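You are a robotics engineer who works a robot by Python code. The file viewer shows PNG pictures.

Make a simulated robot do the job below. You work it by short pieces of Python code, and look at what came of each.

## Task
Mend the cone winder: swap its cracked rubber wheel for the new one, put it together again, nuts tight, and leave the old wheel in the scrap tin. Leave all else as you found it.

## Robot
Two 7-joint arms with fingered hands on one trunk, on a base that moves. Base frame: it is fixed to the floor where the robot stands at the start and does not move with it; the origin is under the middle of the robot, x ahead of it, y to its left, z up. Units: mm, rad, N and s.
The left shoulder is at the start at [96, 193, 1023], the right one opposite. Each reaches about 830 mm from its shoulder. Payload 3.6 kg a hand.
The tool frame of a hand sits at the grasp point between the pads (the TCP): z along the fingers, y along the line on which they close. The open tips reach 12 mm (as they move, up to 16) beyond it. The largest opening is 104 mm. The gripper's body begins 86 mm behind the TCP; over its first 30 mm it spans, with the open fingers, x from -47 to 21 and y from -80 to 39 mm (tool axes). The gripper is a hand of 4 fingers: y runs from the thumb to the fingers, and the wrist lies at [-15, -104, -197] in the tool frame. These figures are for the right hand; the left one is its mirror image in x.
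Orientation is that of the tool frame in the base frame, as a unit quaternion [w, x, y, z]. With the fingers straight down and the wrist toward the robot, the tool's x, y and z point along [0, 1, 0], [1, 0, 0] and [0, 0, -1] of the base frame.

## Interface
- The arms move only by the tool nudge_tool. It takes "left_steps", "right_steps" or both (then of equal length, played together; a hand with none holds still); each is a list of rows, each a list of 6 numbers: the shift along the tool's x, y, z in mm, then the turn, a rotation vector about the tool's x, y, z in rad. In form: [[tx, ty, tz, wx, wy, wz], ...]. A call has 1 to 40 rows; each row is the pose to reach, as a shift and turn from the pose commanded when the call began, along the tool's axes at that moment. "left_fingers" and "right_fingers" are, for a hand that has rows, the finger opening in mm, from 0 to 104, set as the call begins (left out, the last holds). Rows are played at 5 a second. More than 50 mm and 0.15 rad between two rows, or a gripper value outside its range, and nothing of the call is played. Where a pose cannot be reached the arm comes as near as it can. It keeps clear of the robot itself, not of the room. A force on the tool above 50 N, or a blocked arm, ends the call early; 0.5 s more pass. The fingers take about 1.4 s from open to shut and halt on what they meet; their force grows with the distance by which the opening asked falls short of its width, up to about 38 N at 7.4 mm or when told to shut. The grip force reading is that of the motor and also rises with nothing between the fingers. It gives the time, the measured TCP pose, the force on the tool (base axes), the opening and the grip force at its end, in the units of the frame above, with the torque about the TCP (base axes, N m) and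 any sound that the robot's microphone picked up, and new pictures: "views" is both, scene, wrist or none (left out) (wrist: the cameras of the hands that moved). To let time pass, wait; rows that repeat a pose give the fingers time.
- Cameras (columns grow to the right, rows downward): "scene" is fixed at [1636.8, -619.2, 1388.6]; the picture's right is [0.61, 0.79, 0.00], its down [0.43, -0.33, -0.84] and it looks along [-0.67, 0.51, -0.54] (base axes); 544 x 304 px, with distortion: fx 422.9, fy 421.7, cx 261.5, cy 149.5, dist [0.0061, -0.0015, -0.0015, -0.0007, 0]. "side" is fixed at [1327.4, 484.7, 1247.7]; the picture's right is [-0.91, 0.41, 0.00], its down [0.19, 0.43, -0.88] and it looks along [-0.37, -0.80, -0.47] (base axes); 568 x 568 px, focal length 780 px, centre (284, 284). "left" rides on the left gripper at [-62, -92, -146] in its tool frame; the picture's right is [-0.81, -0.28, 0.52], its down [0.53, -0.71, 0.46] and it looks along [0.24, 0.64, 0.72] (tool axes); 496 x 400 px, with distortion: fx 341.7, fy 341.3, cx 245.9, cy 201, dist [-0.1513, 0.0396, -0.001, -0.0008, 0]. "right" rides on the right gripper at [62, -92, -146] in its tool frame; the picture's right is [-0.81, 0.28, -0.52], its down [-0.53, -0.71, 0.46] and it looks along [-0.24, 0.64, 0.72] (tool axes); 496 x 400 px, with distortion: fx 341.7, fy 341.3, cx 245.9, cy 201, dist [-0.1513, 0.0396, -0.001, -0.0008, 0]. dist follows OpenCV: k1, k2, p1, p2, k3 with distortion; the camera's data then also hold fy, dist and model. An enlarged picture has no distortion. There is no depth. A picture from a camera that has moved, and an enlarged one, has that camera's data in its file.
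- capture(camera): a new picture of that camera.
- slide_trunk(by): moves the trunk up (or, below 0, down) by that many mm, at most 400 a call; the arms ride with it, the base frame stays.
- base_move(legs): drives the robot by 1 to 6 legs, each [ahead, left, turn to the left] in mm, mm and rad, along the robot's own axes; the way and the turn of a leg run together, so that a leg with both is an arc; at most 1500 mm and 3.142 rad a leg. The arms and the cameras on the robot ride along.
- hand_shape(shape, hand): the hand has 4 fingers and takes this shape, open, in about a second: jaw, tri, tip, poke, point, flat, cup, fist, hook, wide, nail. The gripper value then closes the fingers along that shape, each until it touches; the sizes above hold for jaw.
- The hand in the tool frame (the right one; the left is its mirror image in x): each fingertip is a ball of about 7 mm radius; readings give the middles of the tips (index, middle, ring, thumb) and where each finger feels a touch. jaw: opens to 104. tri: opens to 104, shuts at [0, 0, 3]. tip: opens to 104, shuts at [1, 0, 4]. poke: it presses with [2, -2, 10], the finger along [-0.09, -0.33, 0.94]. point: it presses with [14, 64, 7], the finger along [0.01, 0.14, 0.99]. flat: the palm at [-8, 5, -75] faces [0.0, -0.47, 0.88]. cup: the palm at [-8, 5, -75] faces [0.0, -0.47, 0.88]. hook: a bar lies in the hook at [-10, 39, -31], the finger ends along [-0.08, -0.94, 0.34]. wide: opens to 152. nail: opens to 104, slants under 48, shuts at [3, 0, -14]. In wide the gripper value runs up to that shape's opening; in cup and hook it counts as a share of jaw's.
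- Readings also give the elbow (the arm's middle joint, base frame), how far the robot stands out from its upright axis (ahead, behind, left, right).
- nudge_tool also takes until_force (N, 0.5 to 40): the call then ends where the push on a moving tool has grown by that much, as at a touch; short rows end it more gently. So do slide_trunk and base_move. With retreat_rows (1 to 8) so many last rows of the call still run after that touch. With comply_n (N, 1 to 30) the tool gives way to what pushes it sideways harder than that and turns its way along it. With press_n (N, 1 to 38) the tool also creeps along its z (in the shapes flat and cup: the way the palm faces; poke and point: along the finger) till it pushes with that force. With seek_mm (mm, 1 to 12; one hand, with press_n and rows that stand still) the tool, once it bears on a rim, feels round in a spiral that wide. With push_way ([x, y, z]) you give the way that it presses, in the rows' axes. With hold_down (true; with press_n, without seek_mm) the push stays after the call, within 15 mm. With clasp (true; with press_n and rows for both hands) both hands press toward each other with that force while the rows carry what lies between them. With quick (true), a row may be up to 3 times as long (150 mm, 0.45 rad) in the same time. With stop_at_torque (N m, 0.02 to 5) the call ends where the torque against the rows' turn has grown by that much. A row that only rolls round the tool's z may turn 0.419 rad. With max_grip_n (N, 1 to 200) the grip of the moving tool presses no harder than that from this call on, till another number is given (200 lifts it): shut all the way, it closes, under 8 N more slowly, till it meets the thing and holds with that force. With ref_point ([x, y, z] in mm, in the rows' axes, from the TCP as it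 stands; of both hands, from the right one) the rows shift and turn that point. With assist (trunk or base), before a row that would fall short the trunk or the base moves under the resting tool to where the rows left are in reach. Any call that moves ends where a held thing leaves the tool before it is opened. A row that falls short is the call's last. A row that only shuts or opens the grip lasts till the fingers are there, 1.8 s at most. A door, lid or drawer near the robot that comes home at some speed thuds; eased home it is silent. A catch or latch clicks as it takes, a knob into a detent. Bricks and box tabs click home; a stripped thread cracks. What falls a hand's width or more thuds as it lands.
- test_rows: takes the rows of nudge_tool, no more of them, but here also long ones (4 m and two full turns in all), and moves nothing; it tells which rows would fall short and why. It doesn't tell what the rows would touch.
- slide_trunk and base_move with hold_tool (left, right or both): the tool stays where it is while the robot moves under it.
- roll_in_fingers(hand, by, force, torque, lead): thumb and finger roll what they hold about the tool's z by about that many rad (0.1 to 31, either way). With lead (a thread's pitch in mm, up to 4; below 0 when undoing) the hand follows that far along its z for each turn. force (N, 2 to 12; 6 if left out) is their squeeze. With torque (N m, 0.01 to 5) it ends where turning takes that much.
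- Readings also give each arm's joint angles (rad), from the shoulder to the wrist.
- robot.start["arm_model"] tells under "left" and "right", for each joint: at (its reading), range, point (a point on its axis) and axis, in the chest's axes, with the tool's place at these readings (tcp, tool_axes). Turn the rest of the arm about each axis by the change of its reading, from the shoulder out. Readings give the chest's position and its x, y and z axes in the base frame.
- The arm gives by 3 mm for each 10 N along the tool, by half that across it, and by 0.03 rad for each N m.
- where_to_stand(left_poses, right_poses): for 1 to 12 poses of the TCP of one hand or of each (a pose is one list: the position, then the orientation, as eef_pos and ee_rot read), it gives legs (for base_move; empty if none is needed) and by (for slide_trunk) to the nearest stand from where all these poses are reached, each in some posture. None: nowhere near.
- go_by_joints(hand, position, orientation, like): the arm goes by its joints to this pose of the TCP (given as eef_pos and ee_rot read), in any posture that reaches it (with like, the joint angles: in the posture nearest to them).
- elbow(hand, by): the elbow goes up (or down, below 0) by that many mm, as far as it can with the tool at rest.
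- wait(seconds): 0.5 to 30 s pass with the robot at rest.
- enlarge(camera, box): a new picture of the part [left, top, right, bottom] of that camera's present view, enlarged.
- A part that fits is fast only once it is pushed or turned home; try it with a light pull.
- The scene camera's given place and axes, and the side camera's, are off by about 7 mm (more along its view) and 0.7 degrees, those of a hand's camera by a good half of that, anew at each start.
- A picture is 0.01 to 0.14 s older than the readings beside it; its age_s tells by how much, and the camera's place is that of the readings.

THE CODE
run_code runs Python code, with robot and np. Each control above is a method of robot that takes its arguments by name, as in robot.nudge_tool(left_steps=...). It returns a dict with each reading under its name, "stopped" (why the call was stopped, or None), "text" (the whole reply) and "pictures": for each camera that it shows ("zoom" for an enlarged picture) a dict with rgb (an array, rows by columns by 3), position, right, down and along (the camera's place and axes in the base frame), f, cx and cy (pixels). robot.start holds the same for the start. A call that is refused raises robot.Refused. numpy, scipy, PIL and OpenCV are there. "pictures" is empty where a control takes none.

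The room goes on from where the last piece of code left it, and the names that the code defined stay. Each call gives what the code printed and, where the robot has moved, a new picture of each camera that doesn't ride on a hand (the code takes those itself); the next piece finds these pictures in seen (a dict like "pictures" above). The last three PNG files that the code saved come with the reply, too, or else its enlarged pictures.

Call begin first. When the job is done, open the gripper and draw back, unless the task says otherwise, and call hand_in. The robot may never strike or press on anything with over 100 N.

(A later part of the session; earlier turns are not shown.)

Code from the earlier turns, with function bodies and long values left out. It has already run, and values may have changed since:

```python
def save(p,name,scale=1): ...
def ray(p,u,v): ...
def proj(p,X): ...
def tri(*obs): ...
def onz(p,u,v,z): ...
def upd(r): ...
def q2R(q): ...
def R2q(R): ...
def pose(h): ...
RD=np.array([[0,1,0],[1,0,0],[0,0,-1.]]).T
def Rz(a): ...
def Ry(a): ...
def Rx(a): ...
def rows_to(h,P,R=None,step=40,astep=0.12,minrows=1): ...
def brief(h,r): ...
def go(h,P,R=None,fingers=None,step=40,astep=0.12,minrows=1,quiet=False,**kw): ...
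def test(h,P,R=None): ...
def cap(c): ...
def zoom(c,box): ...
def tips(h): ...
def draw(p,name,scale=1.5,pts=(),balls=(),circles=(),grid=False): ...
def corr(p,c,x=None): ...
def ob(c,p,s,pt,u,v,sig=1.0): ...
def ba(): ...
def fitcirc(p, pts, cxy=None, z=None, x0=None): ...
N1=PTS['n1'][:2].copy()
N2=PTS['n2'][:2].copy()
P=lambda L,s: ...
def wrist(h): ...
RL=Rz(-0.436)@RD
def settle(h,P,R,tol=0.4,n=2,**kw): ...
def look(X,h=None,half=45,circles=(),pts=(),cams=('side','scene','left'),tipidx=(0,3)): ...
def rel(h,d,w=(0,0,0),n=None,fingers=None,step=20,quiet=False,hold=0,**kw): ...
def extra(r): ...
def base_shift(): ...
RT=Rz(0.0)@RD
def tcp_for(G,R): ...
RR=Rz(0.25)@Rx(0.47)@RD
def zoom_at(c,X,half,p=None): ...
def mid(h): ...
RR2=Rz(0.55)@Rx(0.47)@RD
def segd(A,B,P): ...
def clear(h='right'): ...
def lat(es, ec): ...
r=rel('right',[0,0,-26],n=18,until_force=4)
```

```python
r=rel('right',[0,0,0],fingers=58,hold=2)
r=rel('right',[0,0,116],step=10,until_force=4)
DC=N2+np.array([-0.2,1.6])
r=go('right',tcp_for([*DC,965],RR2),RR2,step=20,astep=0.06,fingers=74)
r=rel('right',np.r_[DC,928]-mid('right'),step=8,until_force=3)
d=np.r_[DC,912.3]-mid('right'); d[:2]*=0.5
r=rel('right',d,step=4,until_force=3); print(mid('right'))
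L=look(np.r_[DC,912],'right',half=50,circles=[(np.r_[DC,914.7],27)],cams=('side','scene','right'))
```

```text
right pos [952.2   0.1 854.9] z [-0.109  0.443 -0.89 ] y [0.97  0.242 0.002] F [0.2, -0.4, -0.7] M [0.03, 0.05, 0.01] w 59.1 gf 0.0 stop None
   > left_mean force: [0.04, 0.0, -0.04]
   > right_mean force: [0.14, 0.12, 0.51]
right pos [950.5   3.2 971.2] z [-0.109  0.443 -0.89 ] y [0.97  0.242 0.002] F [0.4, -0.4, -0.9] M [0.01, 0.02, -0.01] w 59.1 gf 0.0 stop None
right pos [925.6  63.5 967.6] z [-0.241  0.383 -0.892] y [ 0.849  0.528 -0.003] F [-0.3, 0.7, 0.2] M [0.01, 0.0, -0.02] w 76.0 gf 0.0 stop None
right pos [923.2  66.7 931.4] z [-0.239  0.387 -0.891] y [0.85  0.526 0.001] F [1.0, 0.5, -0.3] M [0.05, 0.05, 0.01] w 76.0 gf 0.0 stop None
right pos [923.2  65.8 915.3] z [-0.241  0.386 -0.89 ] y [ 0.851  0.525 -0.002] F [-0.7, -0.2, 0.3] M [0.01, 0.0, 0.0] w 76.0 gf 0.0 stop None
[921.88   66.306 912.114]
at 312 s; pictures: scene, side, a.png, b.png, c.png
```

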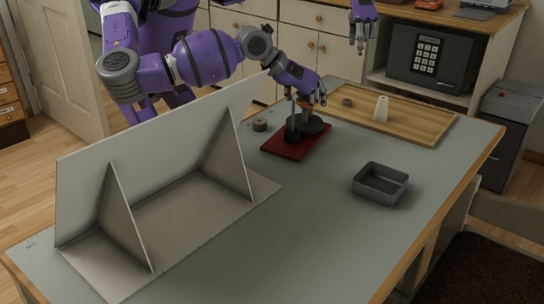

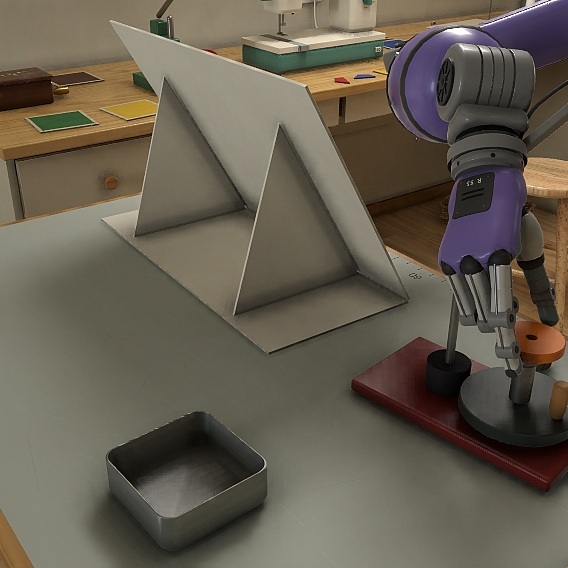

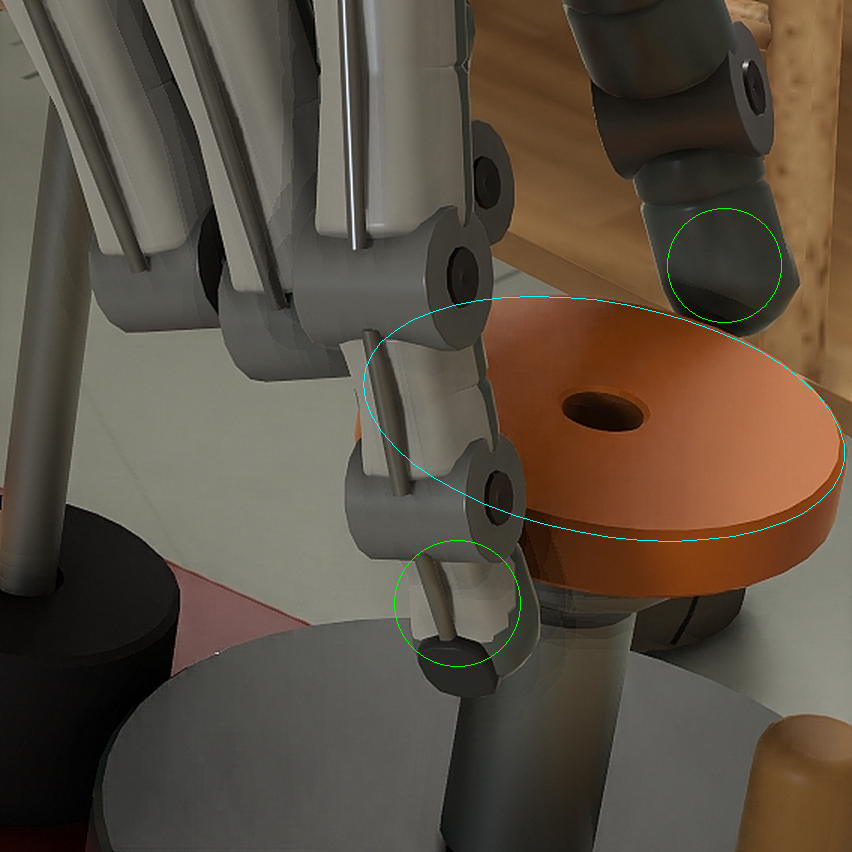

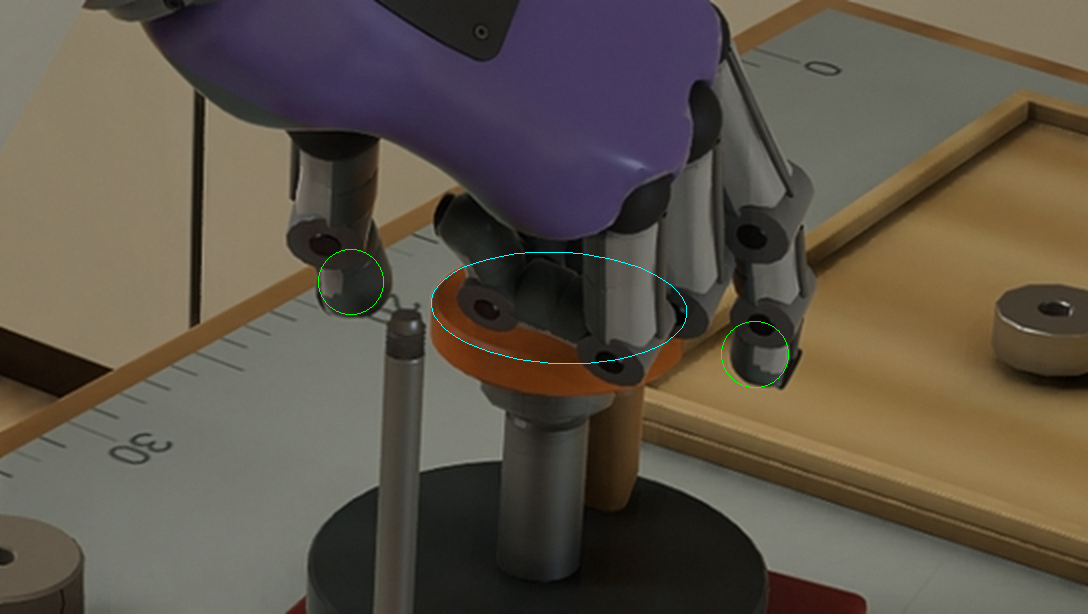

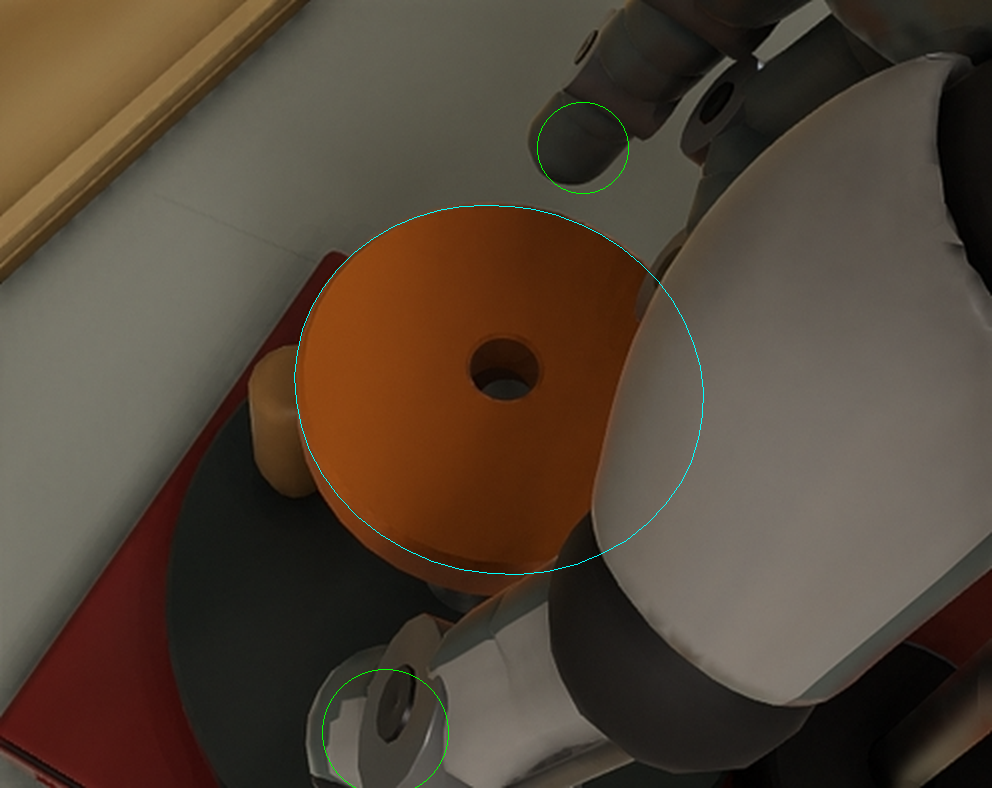

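```python
r=rel('right',[1.2,-0.2,-1.0])
r=rel('right',[0,0,0],fingers=0,max_grip_n=10,hold=3); print(mid('right'))
r=rel('right',[0,0,12],step=4)
r=rel('right',[0,0,45],step=10)
r=go('right',tcp_for([*N1,966],RR),RR,step=15,astep=0.06)
r=rel('right',[0,0,-9],step=4,until_force=3); print(mid('right'))
L=look(np.r_[N1,952],'right',half=40,circles=[(np.r_[N1,960],27),(np.r_[N1,952],27),(np.r_[N1,960],5)],cams=('side','scene','right'))
```

```text
right pos [926.2  65.6 913.7] z [-0.241  0.386 -0.89 ] y [ 0.851  0.525 -0.002] F [0.3, 0.6, -0.2] M [0.0, 0.02, 0.03] w 76.0 gf 0.0 stop None
right pos [926.1  65.6 913.8] z [-0.241  0.386 -0.89 ] y [ 0.851  0.525 -0.002] F [0.4, 0.2, -0.5] M [-0.05, 0.01, -0.01] w 45.8 gf 10.1 stop None
   > left_mean force: [-0.03, -0.11, 0.09]
   > right_mean force: [-0.09, 0.01, 0.06]
   > right_touch: [[0.1, 26.5, 3.7], -, -, [0.1, -26.1, 3.3]]
[924.934  66.43  911.331]
right pos [924.7  67.5 926.7] z [-0.241  0.386 -0.89 ] y [ 0.851  0.525 -0.002] F [-0.1, 0.2, -0.2] M [0.0, -0.01, -0.01] w 45.8 gf 9.8 stop None
   > right_touch: [[0.6, 27.1, 3.9], -, -, [-0.5, -26.1, 3.2]]
right pos [925.5  67.8 971.5] z [-0.241  0.386 -0.89 ] y [ 0.851  0.525 -0.002] F [-0.4, 0.0, 0.4] M [-0.01, 0.0, -0.02] w 45.7 gf 10.0 stop None
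   > right_touch: [[-0.4, 27.2, 3.6], -, -, [-0.6, -25.8, 2.8]]
right pos [951.6  -1.  969.3] z [-0.114  0.443 -0.889] y [ 0.969  0.248 -0.001] F [0.7, 1.2, 0.0] M [0.03, -0.01, -0.03] w 45.7 gf 9.2 stop None
right pos [950.7  -1.4 961.7] z [-0.114  0.44  -0.891] y [ 0.968  0.251 -0.   ] F [1.1, 0.4, -0.8] M [0.03, 0.01, 0.02] w 45.7 gf 10.1 stop None
   > right_touch: [[0.2, 27.4, 4.0], -, -, [0.0, -25.4, 3.1]]
[950.127  -0.389 958.512]
at 320 s; pictures: scene, side, a.png, b.png, c.png
```

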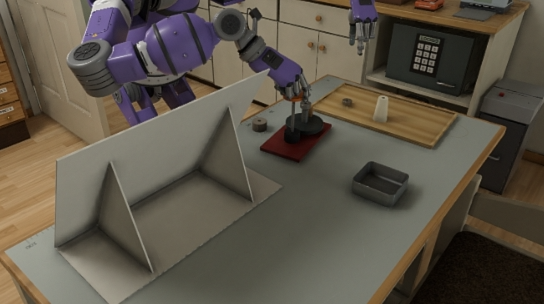

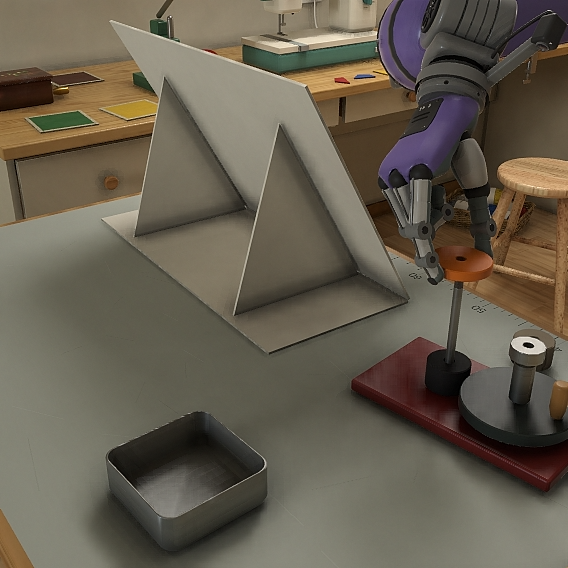

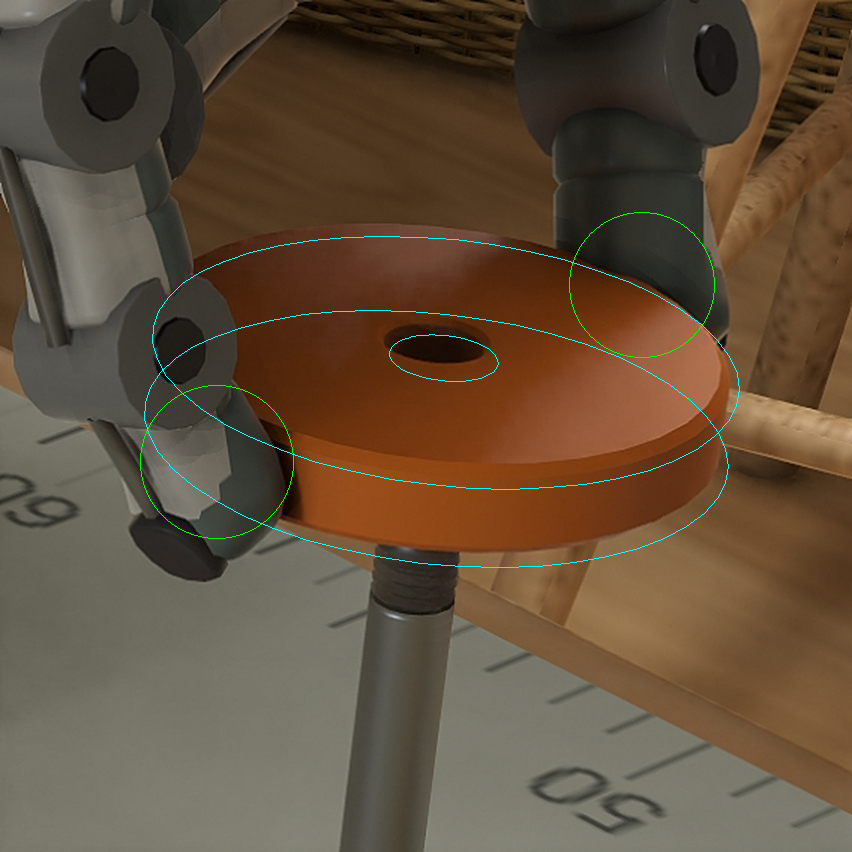

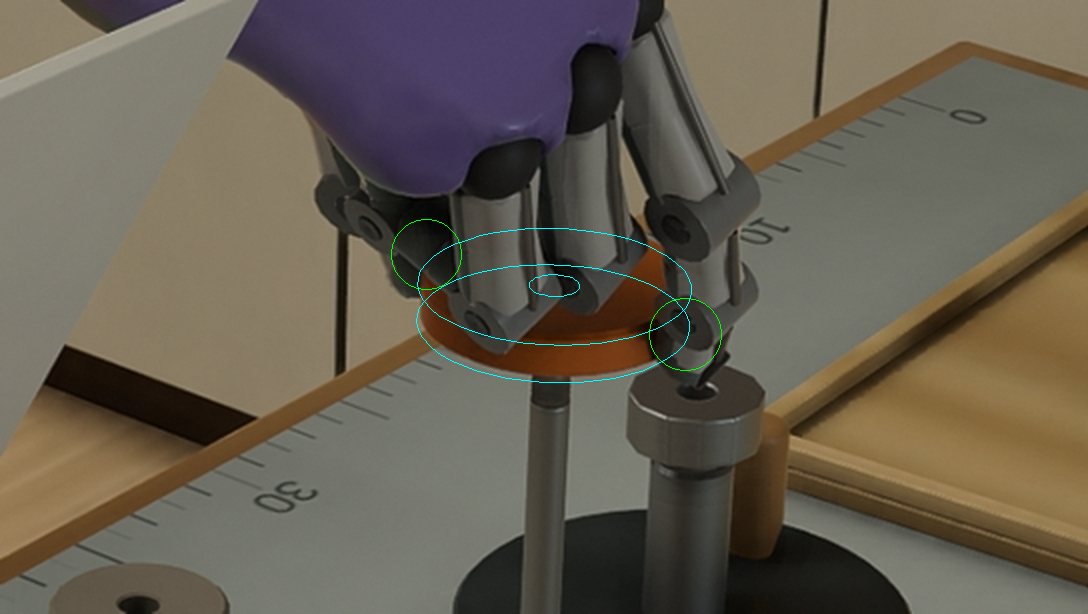

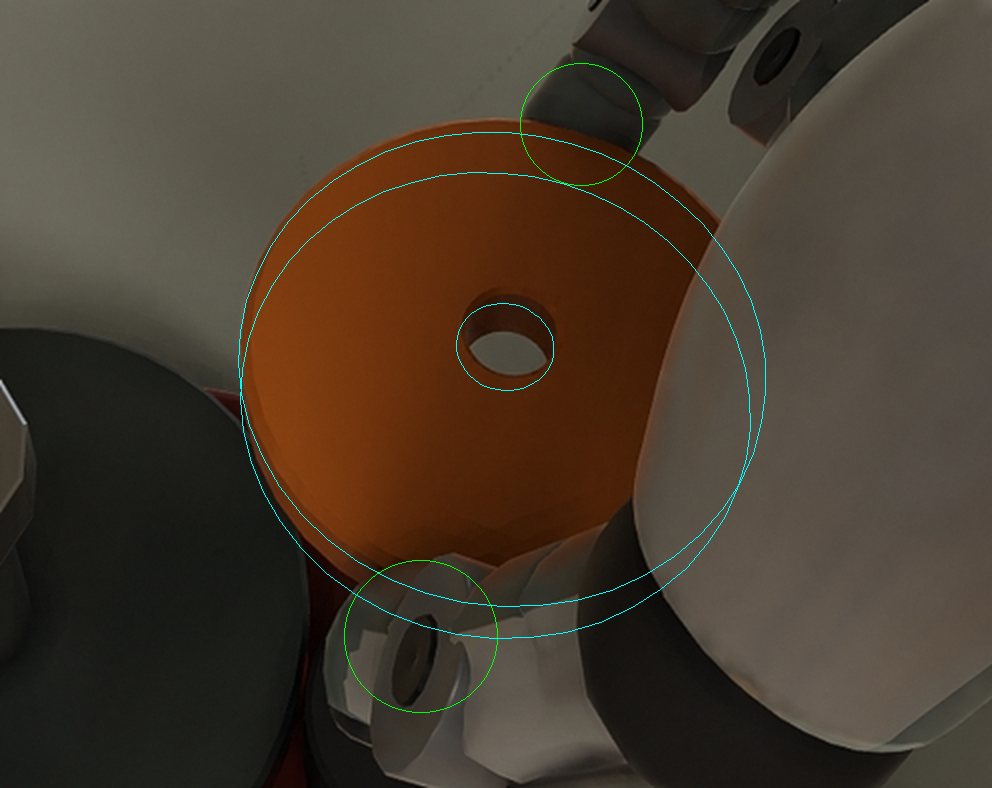

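```python
r=rel('right',[-0.7,0.5,-5],n=2)
r=rel('right',[0,0,-20],n=14,until_force=3); print(mid('right'))
if not r['stopped']:
    r=rel('right',[0,0,-55],step=4,until_force=4); print(mid('right'))
if not r['stopped']:
    r=rel('right',[0,0,-22],n=16,until_force=3); print(mid('right'))
z=mid('right')[2]
L=look(np.r_[N1,z],'right',half=40,circles=[(np.r_[N1,866.5],27),(np.r_[N1,858.5],27)],cams=('side','scene','right'))
```

```text
right pos [949.8  -1.2 955.6] z [-0.114  0.44  -0.891] y [ 0.968  0.251 -0.   ] F [-0.2, 0.3, -0.3] M [0.03, 0.02, -0.01] w 45.5 gf 9.9 stop None
   > right_touch: [[0.4, 27.2, 3.5], -, -, [-0.4, -25.8, 3.1]]
right pos [949.1  -0.2 936.2] z [-0.114  0.44  -0.891] y [ 0.968  0.251 -0.   ] F [-0.8, 0.0, -0.7] M [0.02, -0.02, 0.02] w 46.2 gf 10.1 stop None
   > right_touch: [[0.0, 26.7, 3.3], -, -, [-0.2, -26.2, 4.1]]
[948.527   0.811 933.012]
right pos [950.4  -1.9 880.8] z [-0.114  0.44  -0.891] y [ 0.968  0.251 -0.   ] F [-0.8, 0.6, 0.6] M [0.0, -0.02, 0.0] w 45.8 gf 9.9 stop None
   > right_touch: [[0.1, 26.8, 4.3], -, -, [-0.3, -25.6, 3.1]]
[949.466  -0.295 878.176]
right pos [950.1  -1.7 866.9] z [-0.113  0.441 -0.89 ] y [0.968 0.251 0.001] F [0.9, 0.1, 0.5] M [0.0, 0.01, 0.02] w 46.0 gf 10.0 stop stopped in row 14 (right hand): the force on the tool changed by as much as was asked; the commanded pose now lies on the row's line, as far along as the tool got
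   > right_touch: [[0.1, 26.4, 4.1], -, -, [0.2, -25.8, 3.4]]
   > stopped in row 14 (right hand): the force on the tool changed by as much as was asked; the commanded pose now lies on the row's line, as far along as the tool got
[949.17   -0.09  864.278]
at 330 s; pictures: scene, side, a.png, b.png, c.png
```

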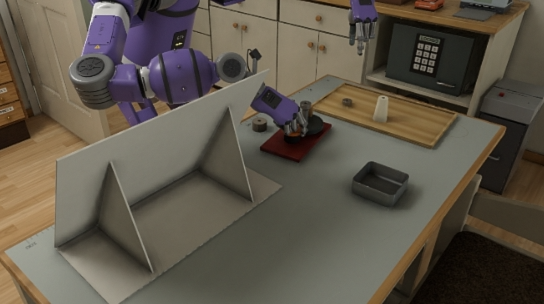

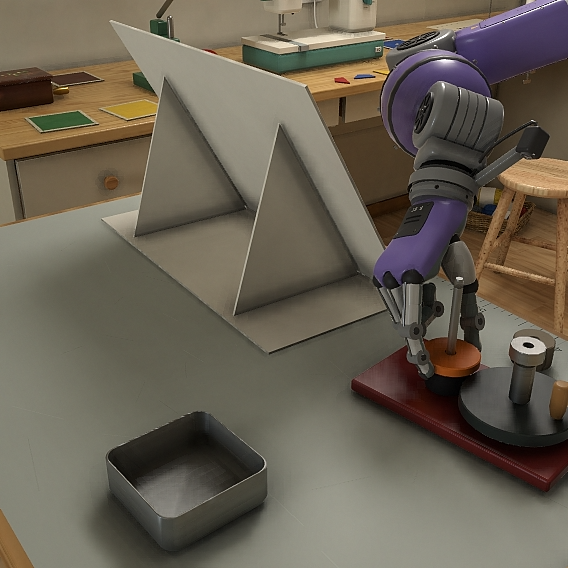

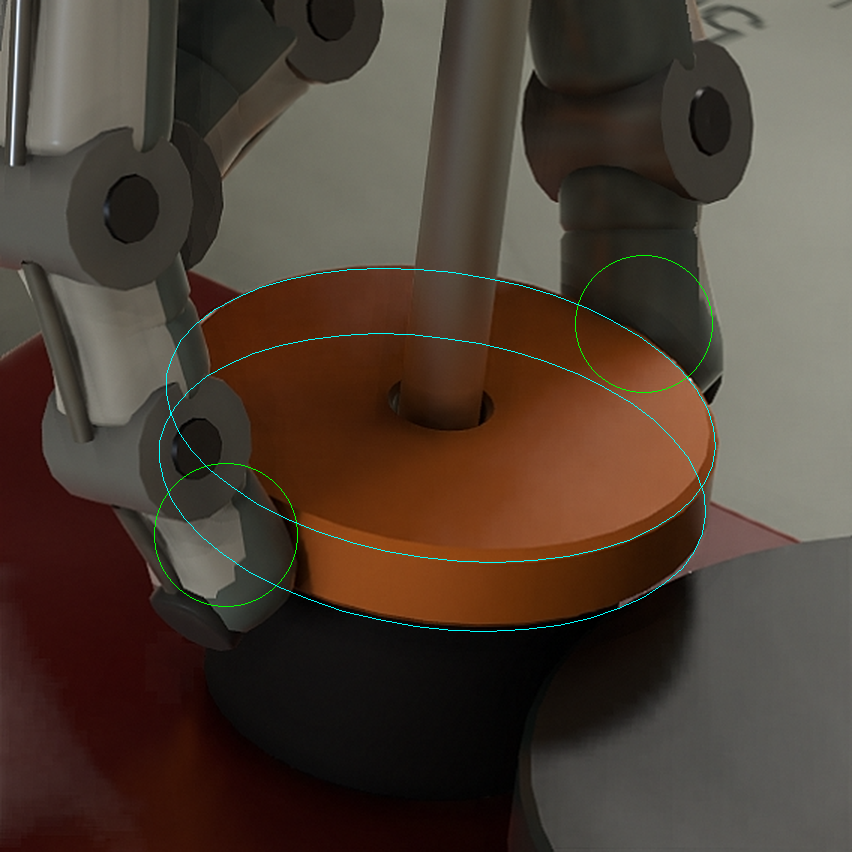

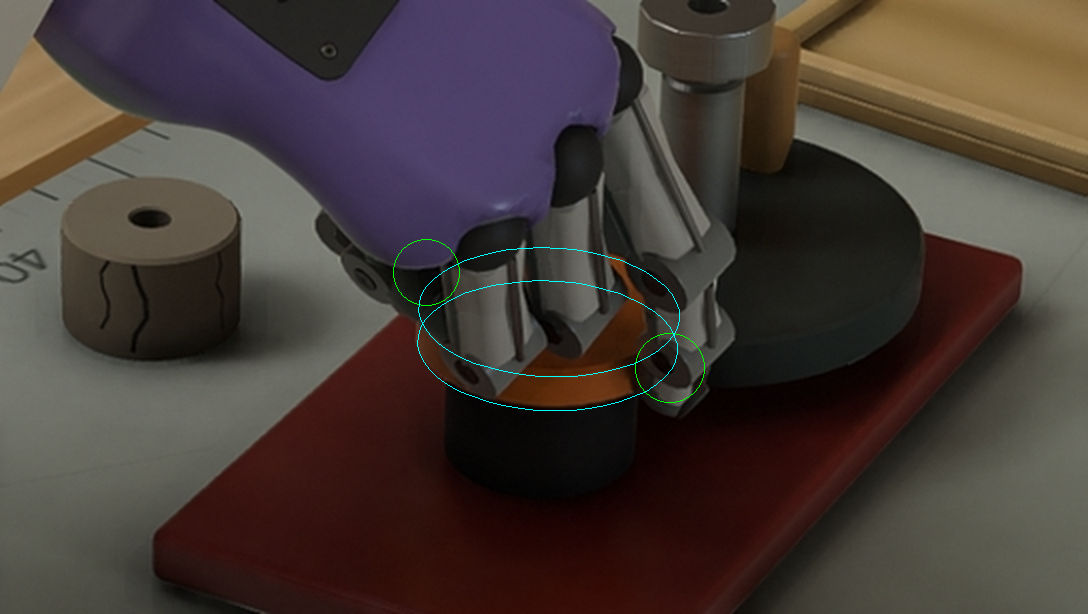

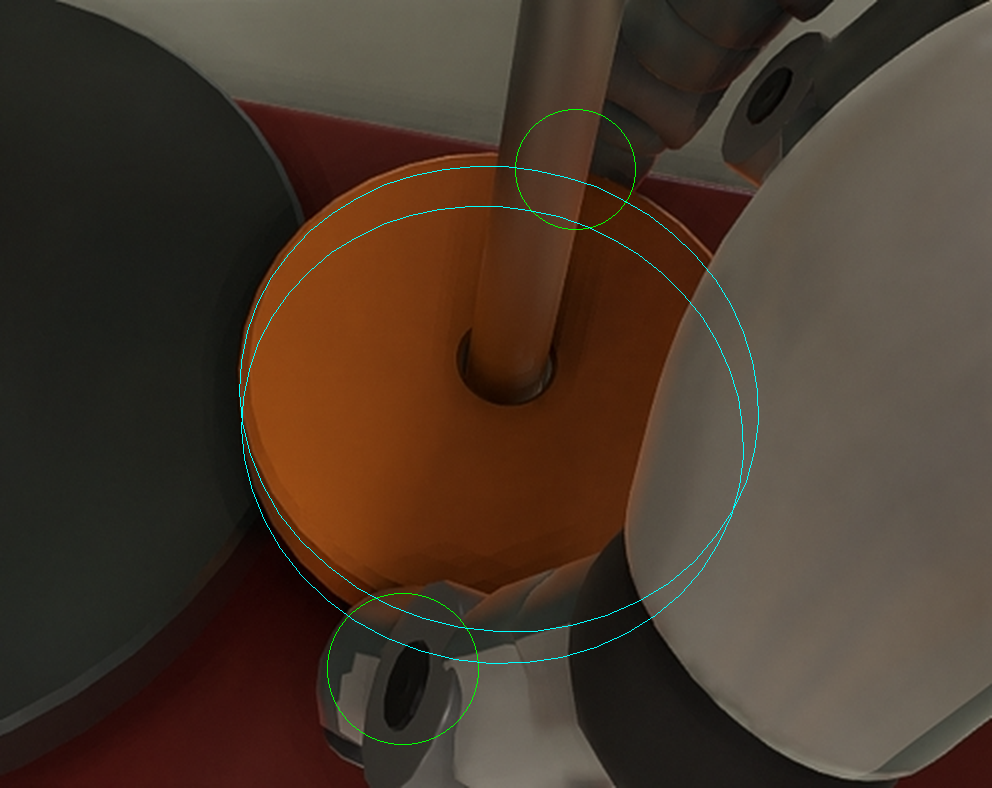

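```python
r=rel('right',[0,0,0],fingers=72,hold=2)
r=rel('right',[0,0,120],step=10,until_force=4)
r=go('right',[880,-70,1020],Rz(0.25)@Rx(0.2)@RD)
r=go('right',[850,-260,1020],Rz(0.3)@RD,fingers=50)
CC=np.array([1005.3,276.2])
r=go('left',np.r_[CC,935],RT,fingers=48,step=25,astep=0.08)
r=rel('left',np.r_[CC,905]-pose('left')[0],step=10,until_force=3)
d=np.r_[CC,884.5]-pose('left')[0]; d[:2]*=0.5
r=rel('left',d,step=5,until_force=3); print(mid('left'))
L=look(np.r_[CC,885],'left',half=40,circles=[(np.r_[CC,892],13),(np.r_[CC,825],19)],cams=('scene','left'))
```

```text
right pos [950.2  -1.5 866.6] z [-0.114  0.44  -0.891] y [ 0.968  0.251 -0.   ] F [-0.8, 0.0, 0.1] M [0.02, -0.01, 0.02] w 74.5 gf 0.1 stop None
   > left_mean force: [0.08, -0.07, -0.09]
   > right_mean force: [-0.08, 0.22, 0.35]
right pos [949.5  -0.8 986. ] z [-0.113  0.441 -0.89 ] y [0.968 0.251 0.001] F [-0.4, -0.9, -0.5] M [0.0, 0.05, 0.03] w 74.5 gf 0.0 stop None
right pos [ 880.1  -70.1 1018.8] z [-0.039  0.19  -0.981] y [0.971 0.238 0.008] F [0.8, 0.1, -0.2] M [0.03, 0.02, -0.01] w 74.6 gf 0.1 stop None
right pos [ 850.1 -259.4 1021.9] z [-0.004 -0.002 -1.   ] y [ 0.953  0.304 -0.004] F [0.3, 0.0, 0.7] M [0.01, 0.04, 0.02] w 48.1 gf 0.0 stop None
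left pos [1003.4  276.8  934.9] z [-0.001 -0.001 -1.   ] y [ 1.    -0.    -0.001] F [0.5, 0.1, -0.5] M [-0.02, 0.03, 0.02] w 47.7 gf 0.1 stop None
left pos [1005.8  275.3  905.6] z [ 0.001 -0.001 -1.   ] y [ 1.    -0.003  0.001] F [0.1, -0.5, -0.2] M [0.0, -0.01, 0.0] w 47.7 gf 0.2 stop None
left pos [1005.8  275.5  882.8] z [ 0.001 -0.001 -1.   ] y [ 1.    -0.003  0.001] F [0.3, 0.9, -0.2] M [-0.01, 0.01, 0.02] w 47.7 gf 0.1 stop None
[1004.954  275.197  879.149]
at 345 s; pictures: scene, side, a.png, b.png
```

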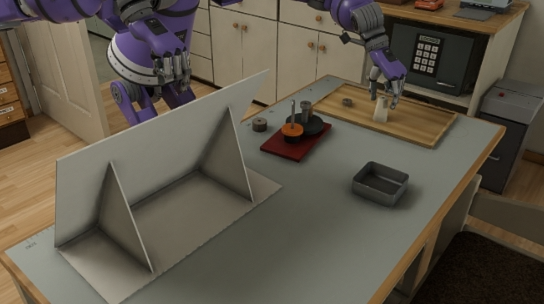

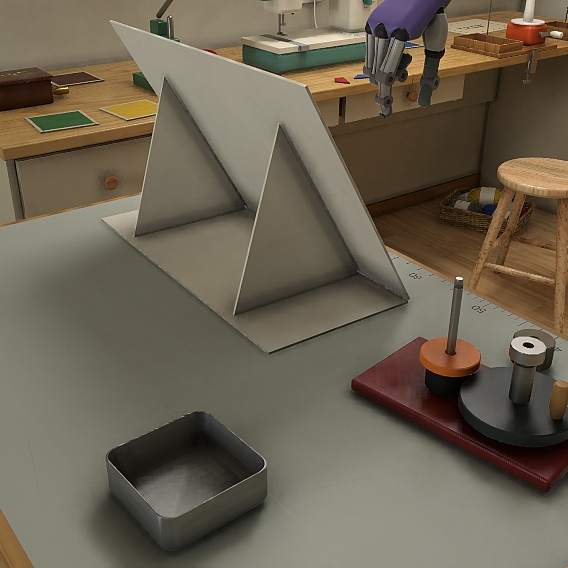

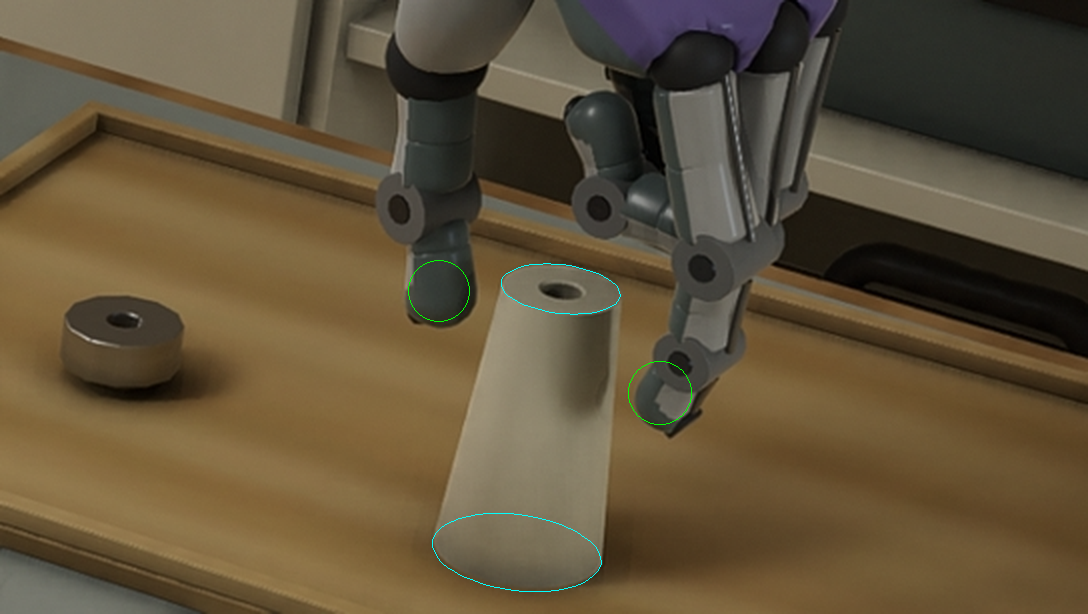

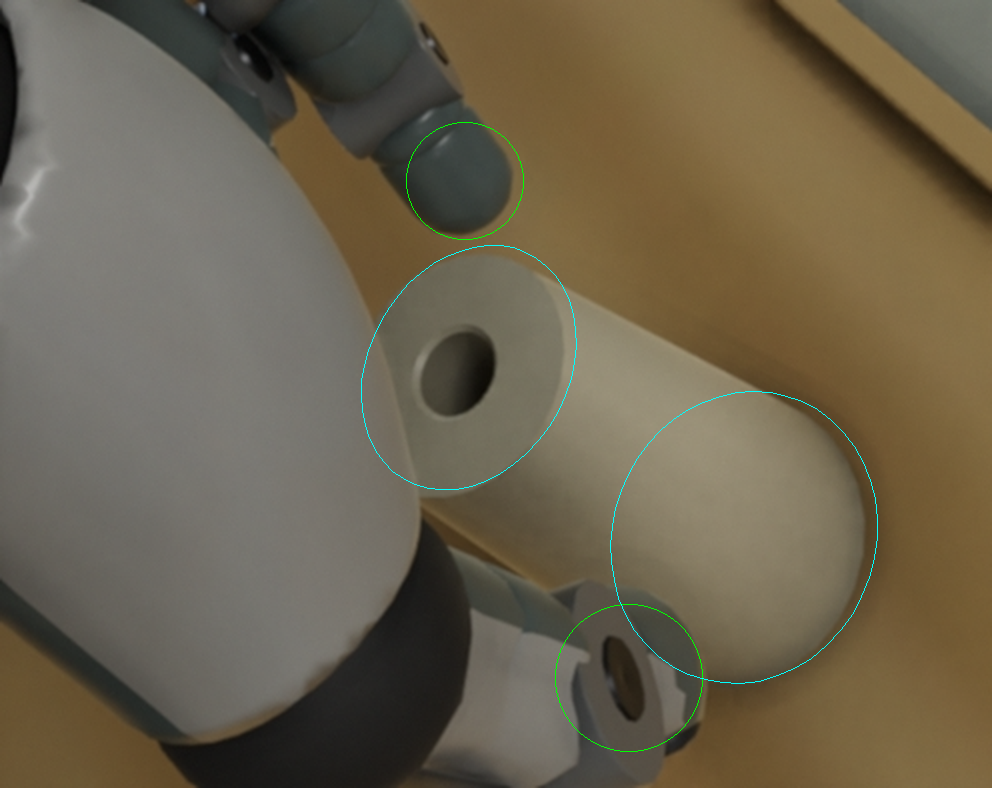

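```python
r=rel('left',[-0.8,0.6,1.5])
r=rel('left',[0,0,0],fingers=0,max_grip_n=10,hold=3)
r=rel('left',[0,0,15],step=5)
r=rel('left',[0,0,125],step=15)
r=go('left',[949.9,0.2,1024],RL,step=20,astep=0.05)
r=rel('left',[0,0,-12],step=4,until_force=3)
zb=pose('left')[0][2]-60
L=look(np.r_[N1,zb+25],'left',half=55,circles=[(np.r_[N1,zb],19),(np.r_[N1,zb+67],13)])
```

```text
left pos [1006.5  276.4  885.6] z [ 0.  0. -1.] y [ 1.    -0.003  0.   ] F [0.3, 0.1, -0.9] M [-0.01, -0.02, 0.01] w 47.7 gf 0.1 stop None
left pos [1006.4  276.2  885.5] z [ 0.001 -0.001 -1.   ] y [ 1.    -0.003  0.001] F [-0.1, -0.3, 0.0] M [-0.05, 0.05, 0.01] w 21.3 gf 9.8 stop None
   > left_mean force: [-0.09, 0.05, 0.16]
   > left_touch: [[-0.8, 10.0, 4.0], -, -, [0.8, -16.7, 2.5]]
   > right_mean force: [-0.1, 0.0, -0.25]
left pos [1005.5  276.7  898.7] z [ 0.001 -0.001 -1.   ] y [ 1.    -0.003  0.001] F [0.6, -0.5, 0.1] M [0.0, 0.01, 0.0] w 21.4 gf 9.9 stop None
   > left_touch: [[-0.4, 11.2, 3.6], -, -, [-0.1, -16.1, 2.6]]
left pos [1005.5  276.8 1024.8] z [ 0.001 -0.001 -1.   ] y [ 1.    -0.003  0.001] F [-0.2, 0.6, 0.0] M [0.0, 0.02, 0.01] w 21.4 gf 9.8 stop None
   > left_touch: [[-1.2, 10.6, 3.3], -, -, [0.2, -16.2, 3.4]]
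left pos [ 951.8   -0.9 1024.7] z [-0.003  0.005 -1.   ] y [ 0.909 -0.417 -0.005] F [-0.6, 0.1, -0.1] M [-0.01, -0.01, 0.03] w 20.1 gf 10.1 stop None
left pos [ 952.    -1.7 1011.1] z [-0.002  0.006 -1.   ] y [ 0.909 -0.417 -0.004] F [0.2, 0.5, 0.4] M [0.01, -0.02, 0.0] w 20.5 gf 10.0 stop None
   > left_touch: [[-0.7, 11.2, 5.4], -, -, [-0.1, -15.6, 3.3]]
at 355 s; pictures: scene, side, a.png, b.png, c.png
```

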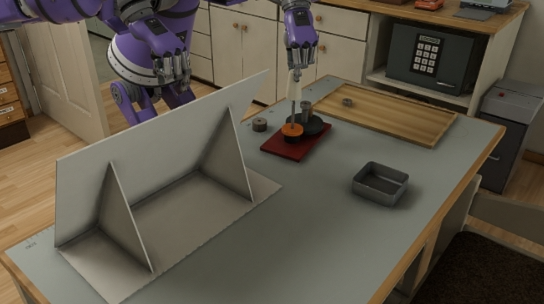

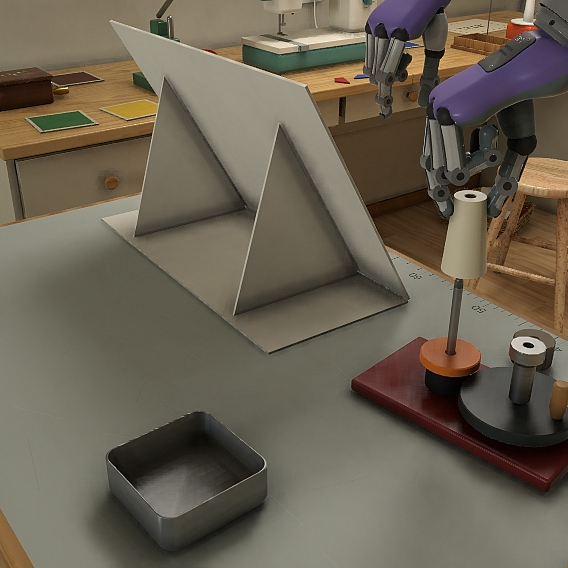

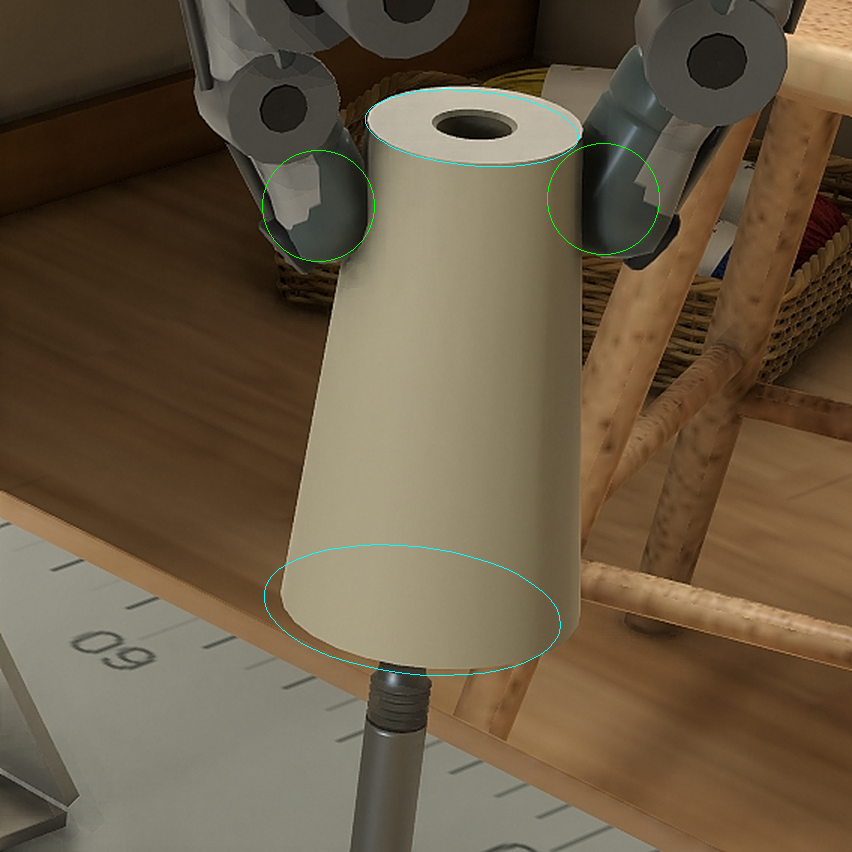

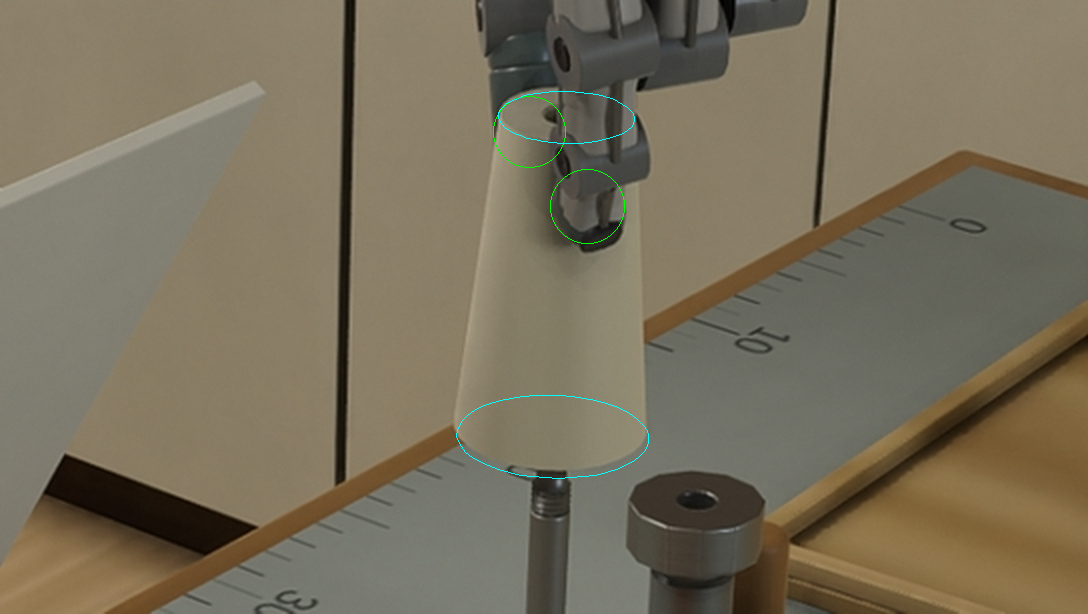

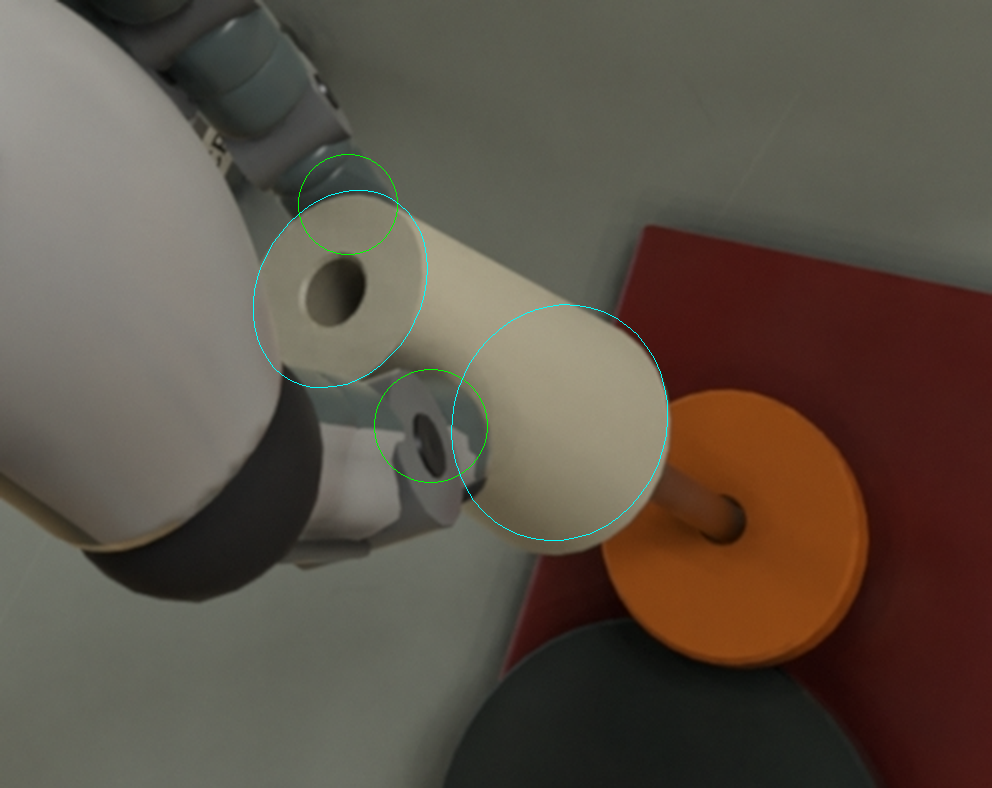

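```python
r=rel('left',[0.35,-0.25,-3],w=[-0.016,-0.027,0],n=3)
zb=pose('left')[0][2]-60
L=look(np.r_[N1,zb+25],'left',half=55,circles=[(np.r_[N1,zb],19),(np.r_[N1,zb+67],13)],cams=('side','scene'))
```

```text
left pos [ 952.    -0.8 1007.4] z [ 0.027 -0.016 -1.   ] y [ 0.908 -0.417  0.031] F [-0.4, 0.1, -0.2] M [0.02, -0.03, 0.03] w 20.5 gf 9.6 stop None
   > left_touch: [[-0.6, 10.8, 4.4], -, -, [-1.0, -16.6, 3.3]]
at 356 s; pictures: scene, side, a.png, b.png
```

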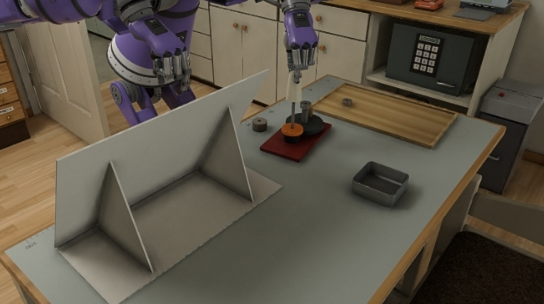

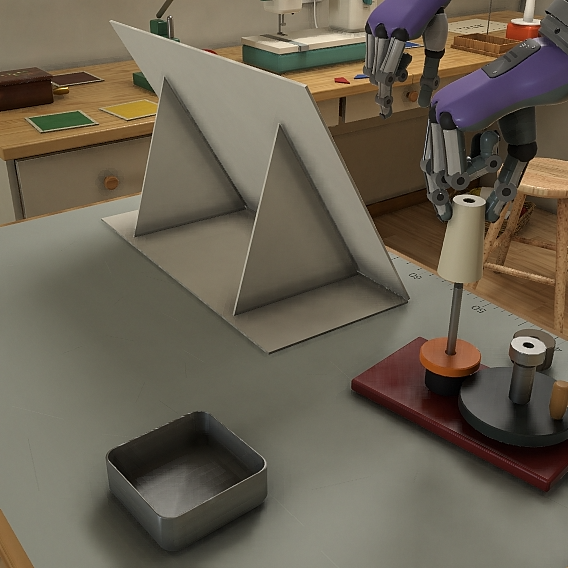

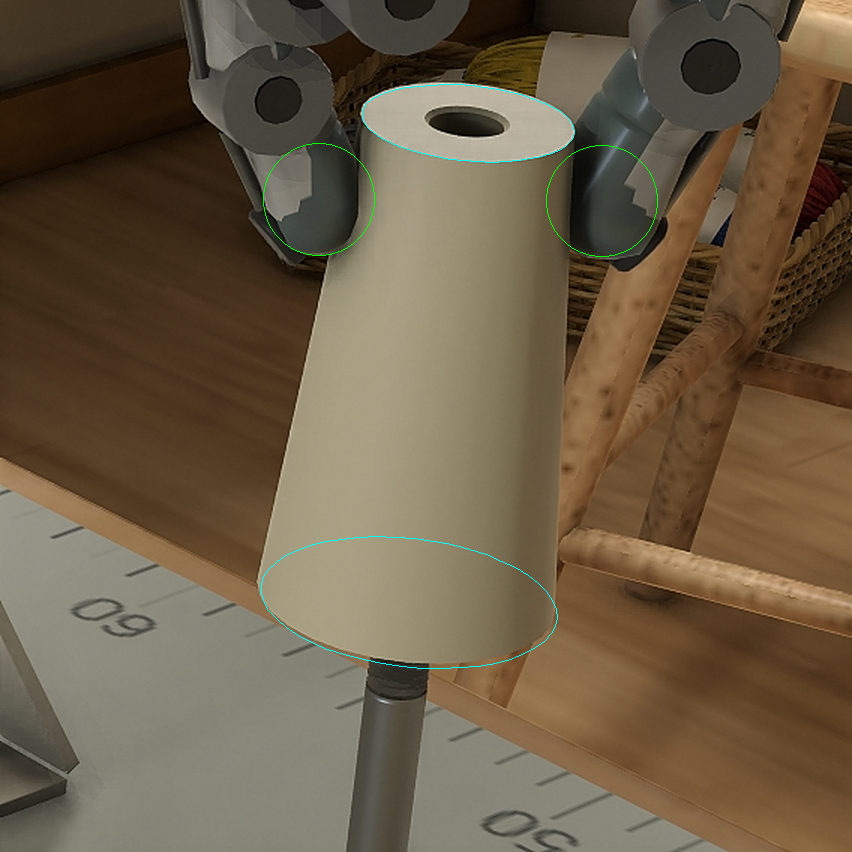

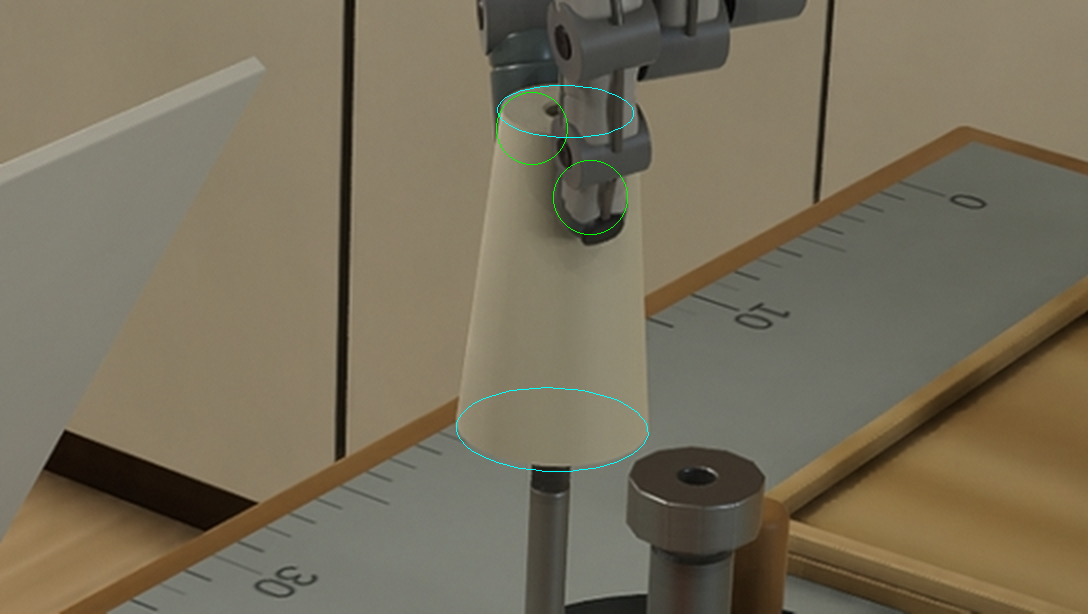

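```python
r=rel('left',[0,0,-18],n=12,until_force=3)
if not r['stopped']: r=rel('left',[0,0,-52],step=4,until_force=4)
if not r['stopped']: r=rel('left',[0,0,-18],n=14,until_force=3)
L=look(np.r_[N1,900],'left',half=60,circles=[(np.r_[N1,867],19),(np.r_[N1,934],13)],cams=('side','scene','left'))
```

```text
left pos [952.5  -1.3 990.7] z [ 0.027 -0.016 -1.   ] y [ 0.908 -0.417  0.031] F [0.3, 0.6, -0.7] M [0.01, -0.01, -0.03] w 20.9 gf 9.7 stop None
   > left_touch: [[-2.3, 10.3, 5.3], -, -, [0.6, -15.8, 3.0]]
left pos [951.8  -0.9 939.5] z [ 0.027 -0.016 -1.   ] y [ 0.908 -0.417  0.031] F [-0.1, -0.3, -1.0] M [-0.02, -0.01, 0.0] w 20.9 gf 10.5 stop None
   > left_touch: [[-1.0, 11.3, 4.3], -, -, [0.8, -15.2, 3.4]]
left pos [950.8  -1.4 926.9] z [ 0.027 -0.016 -1.   ] y [ 0.908 -0.417  0.031] F [0.4, 0.3, 2.1] M [0.03, 0.05, 0.0] w 21.0 gf 9.8 stop stopped in row 12 (left hand): the force on the tool changed by as much as was asked; the commanded pose now lies on the row's line, as far along as the tool got
   > left_touch: [[-1.5, 11.5, 3.8], -, -, [-0.2, -16.0, 2.6]]
   > stopped in row 12 (left hand): the force on the tool changed by as much as was asked; the commanded pose now lies on the row's line, as far along as the tool got
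at 365 s; pictures: scene, side, a.png, b.png, c.png
```

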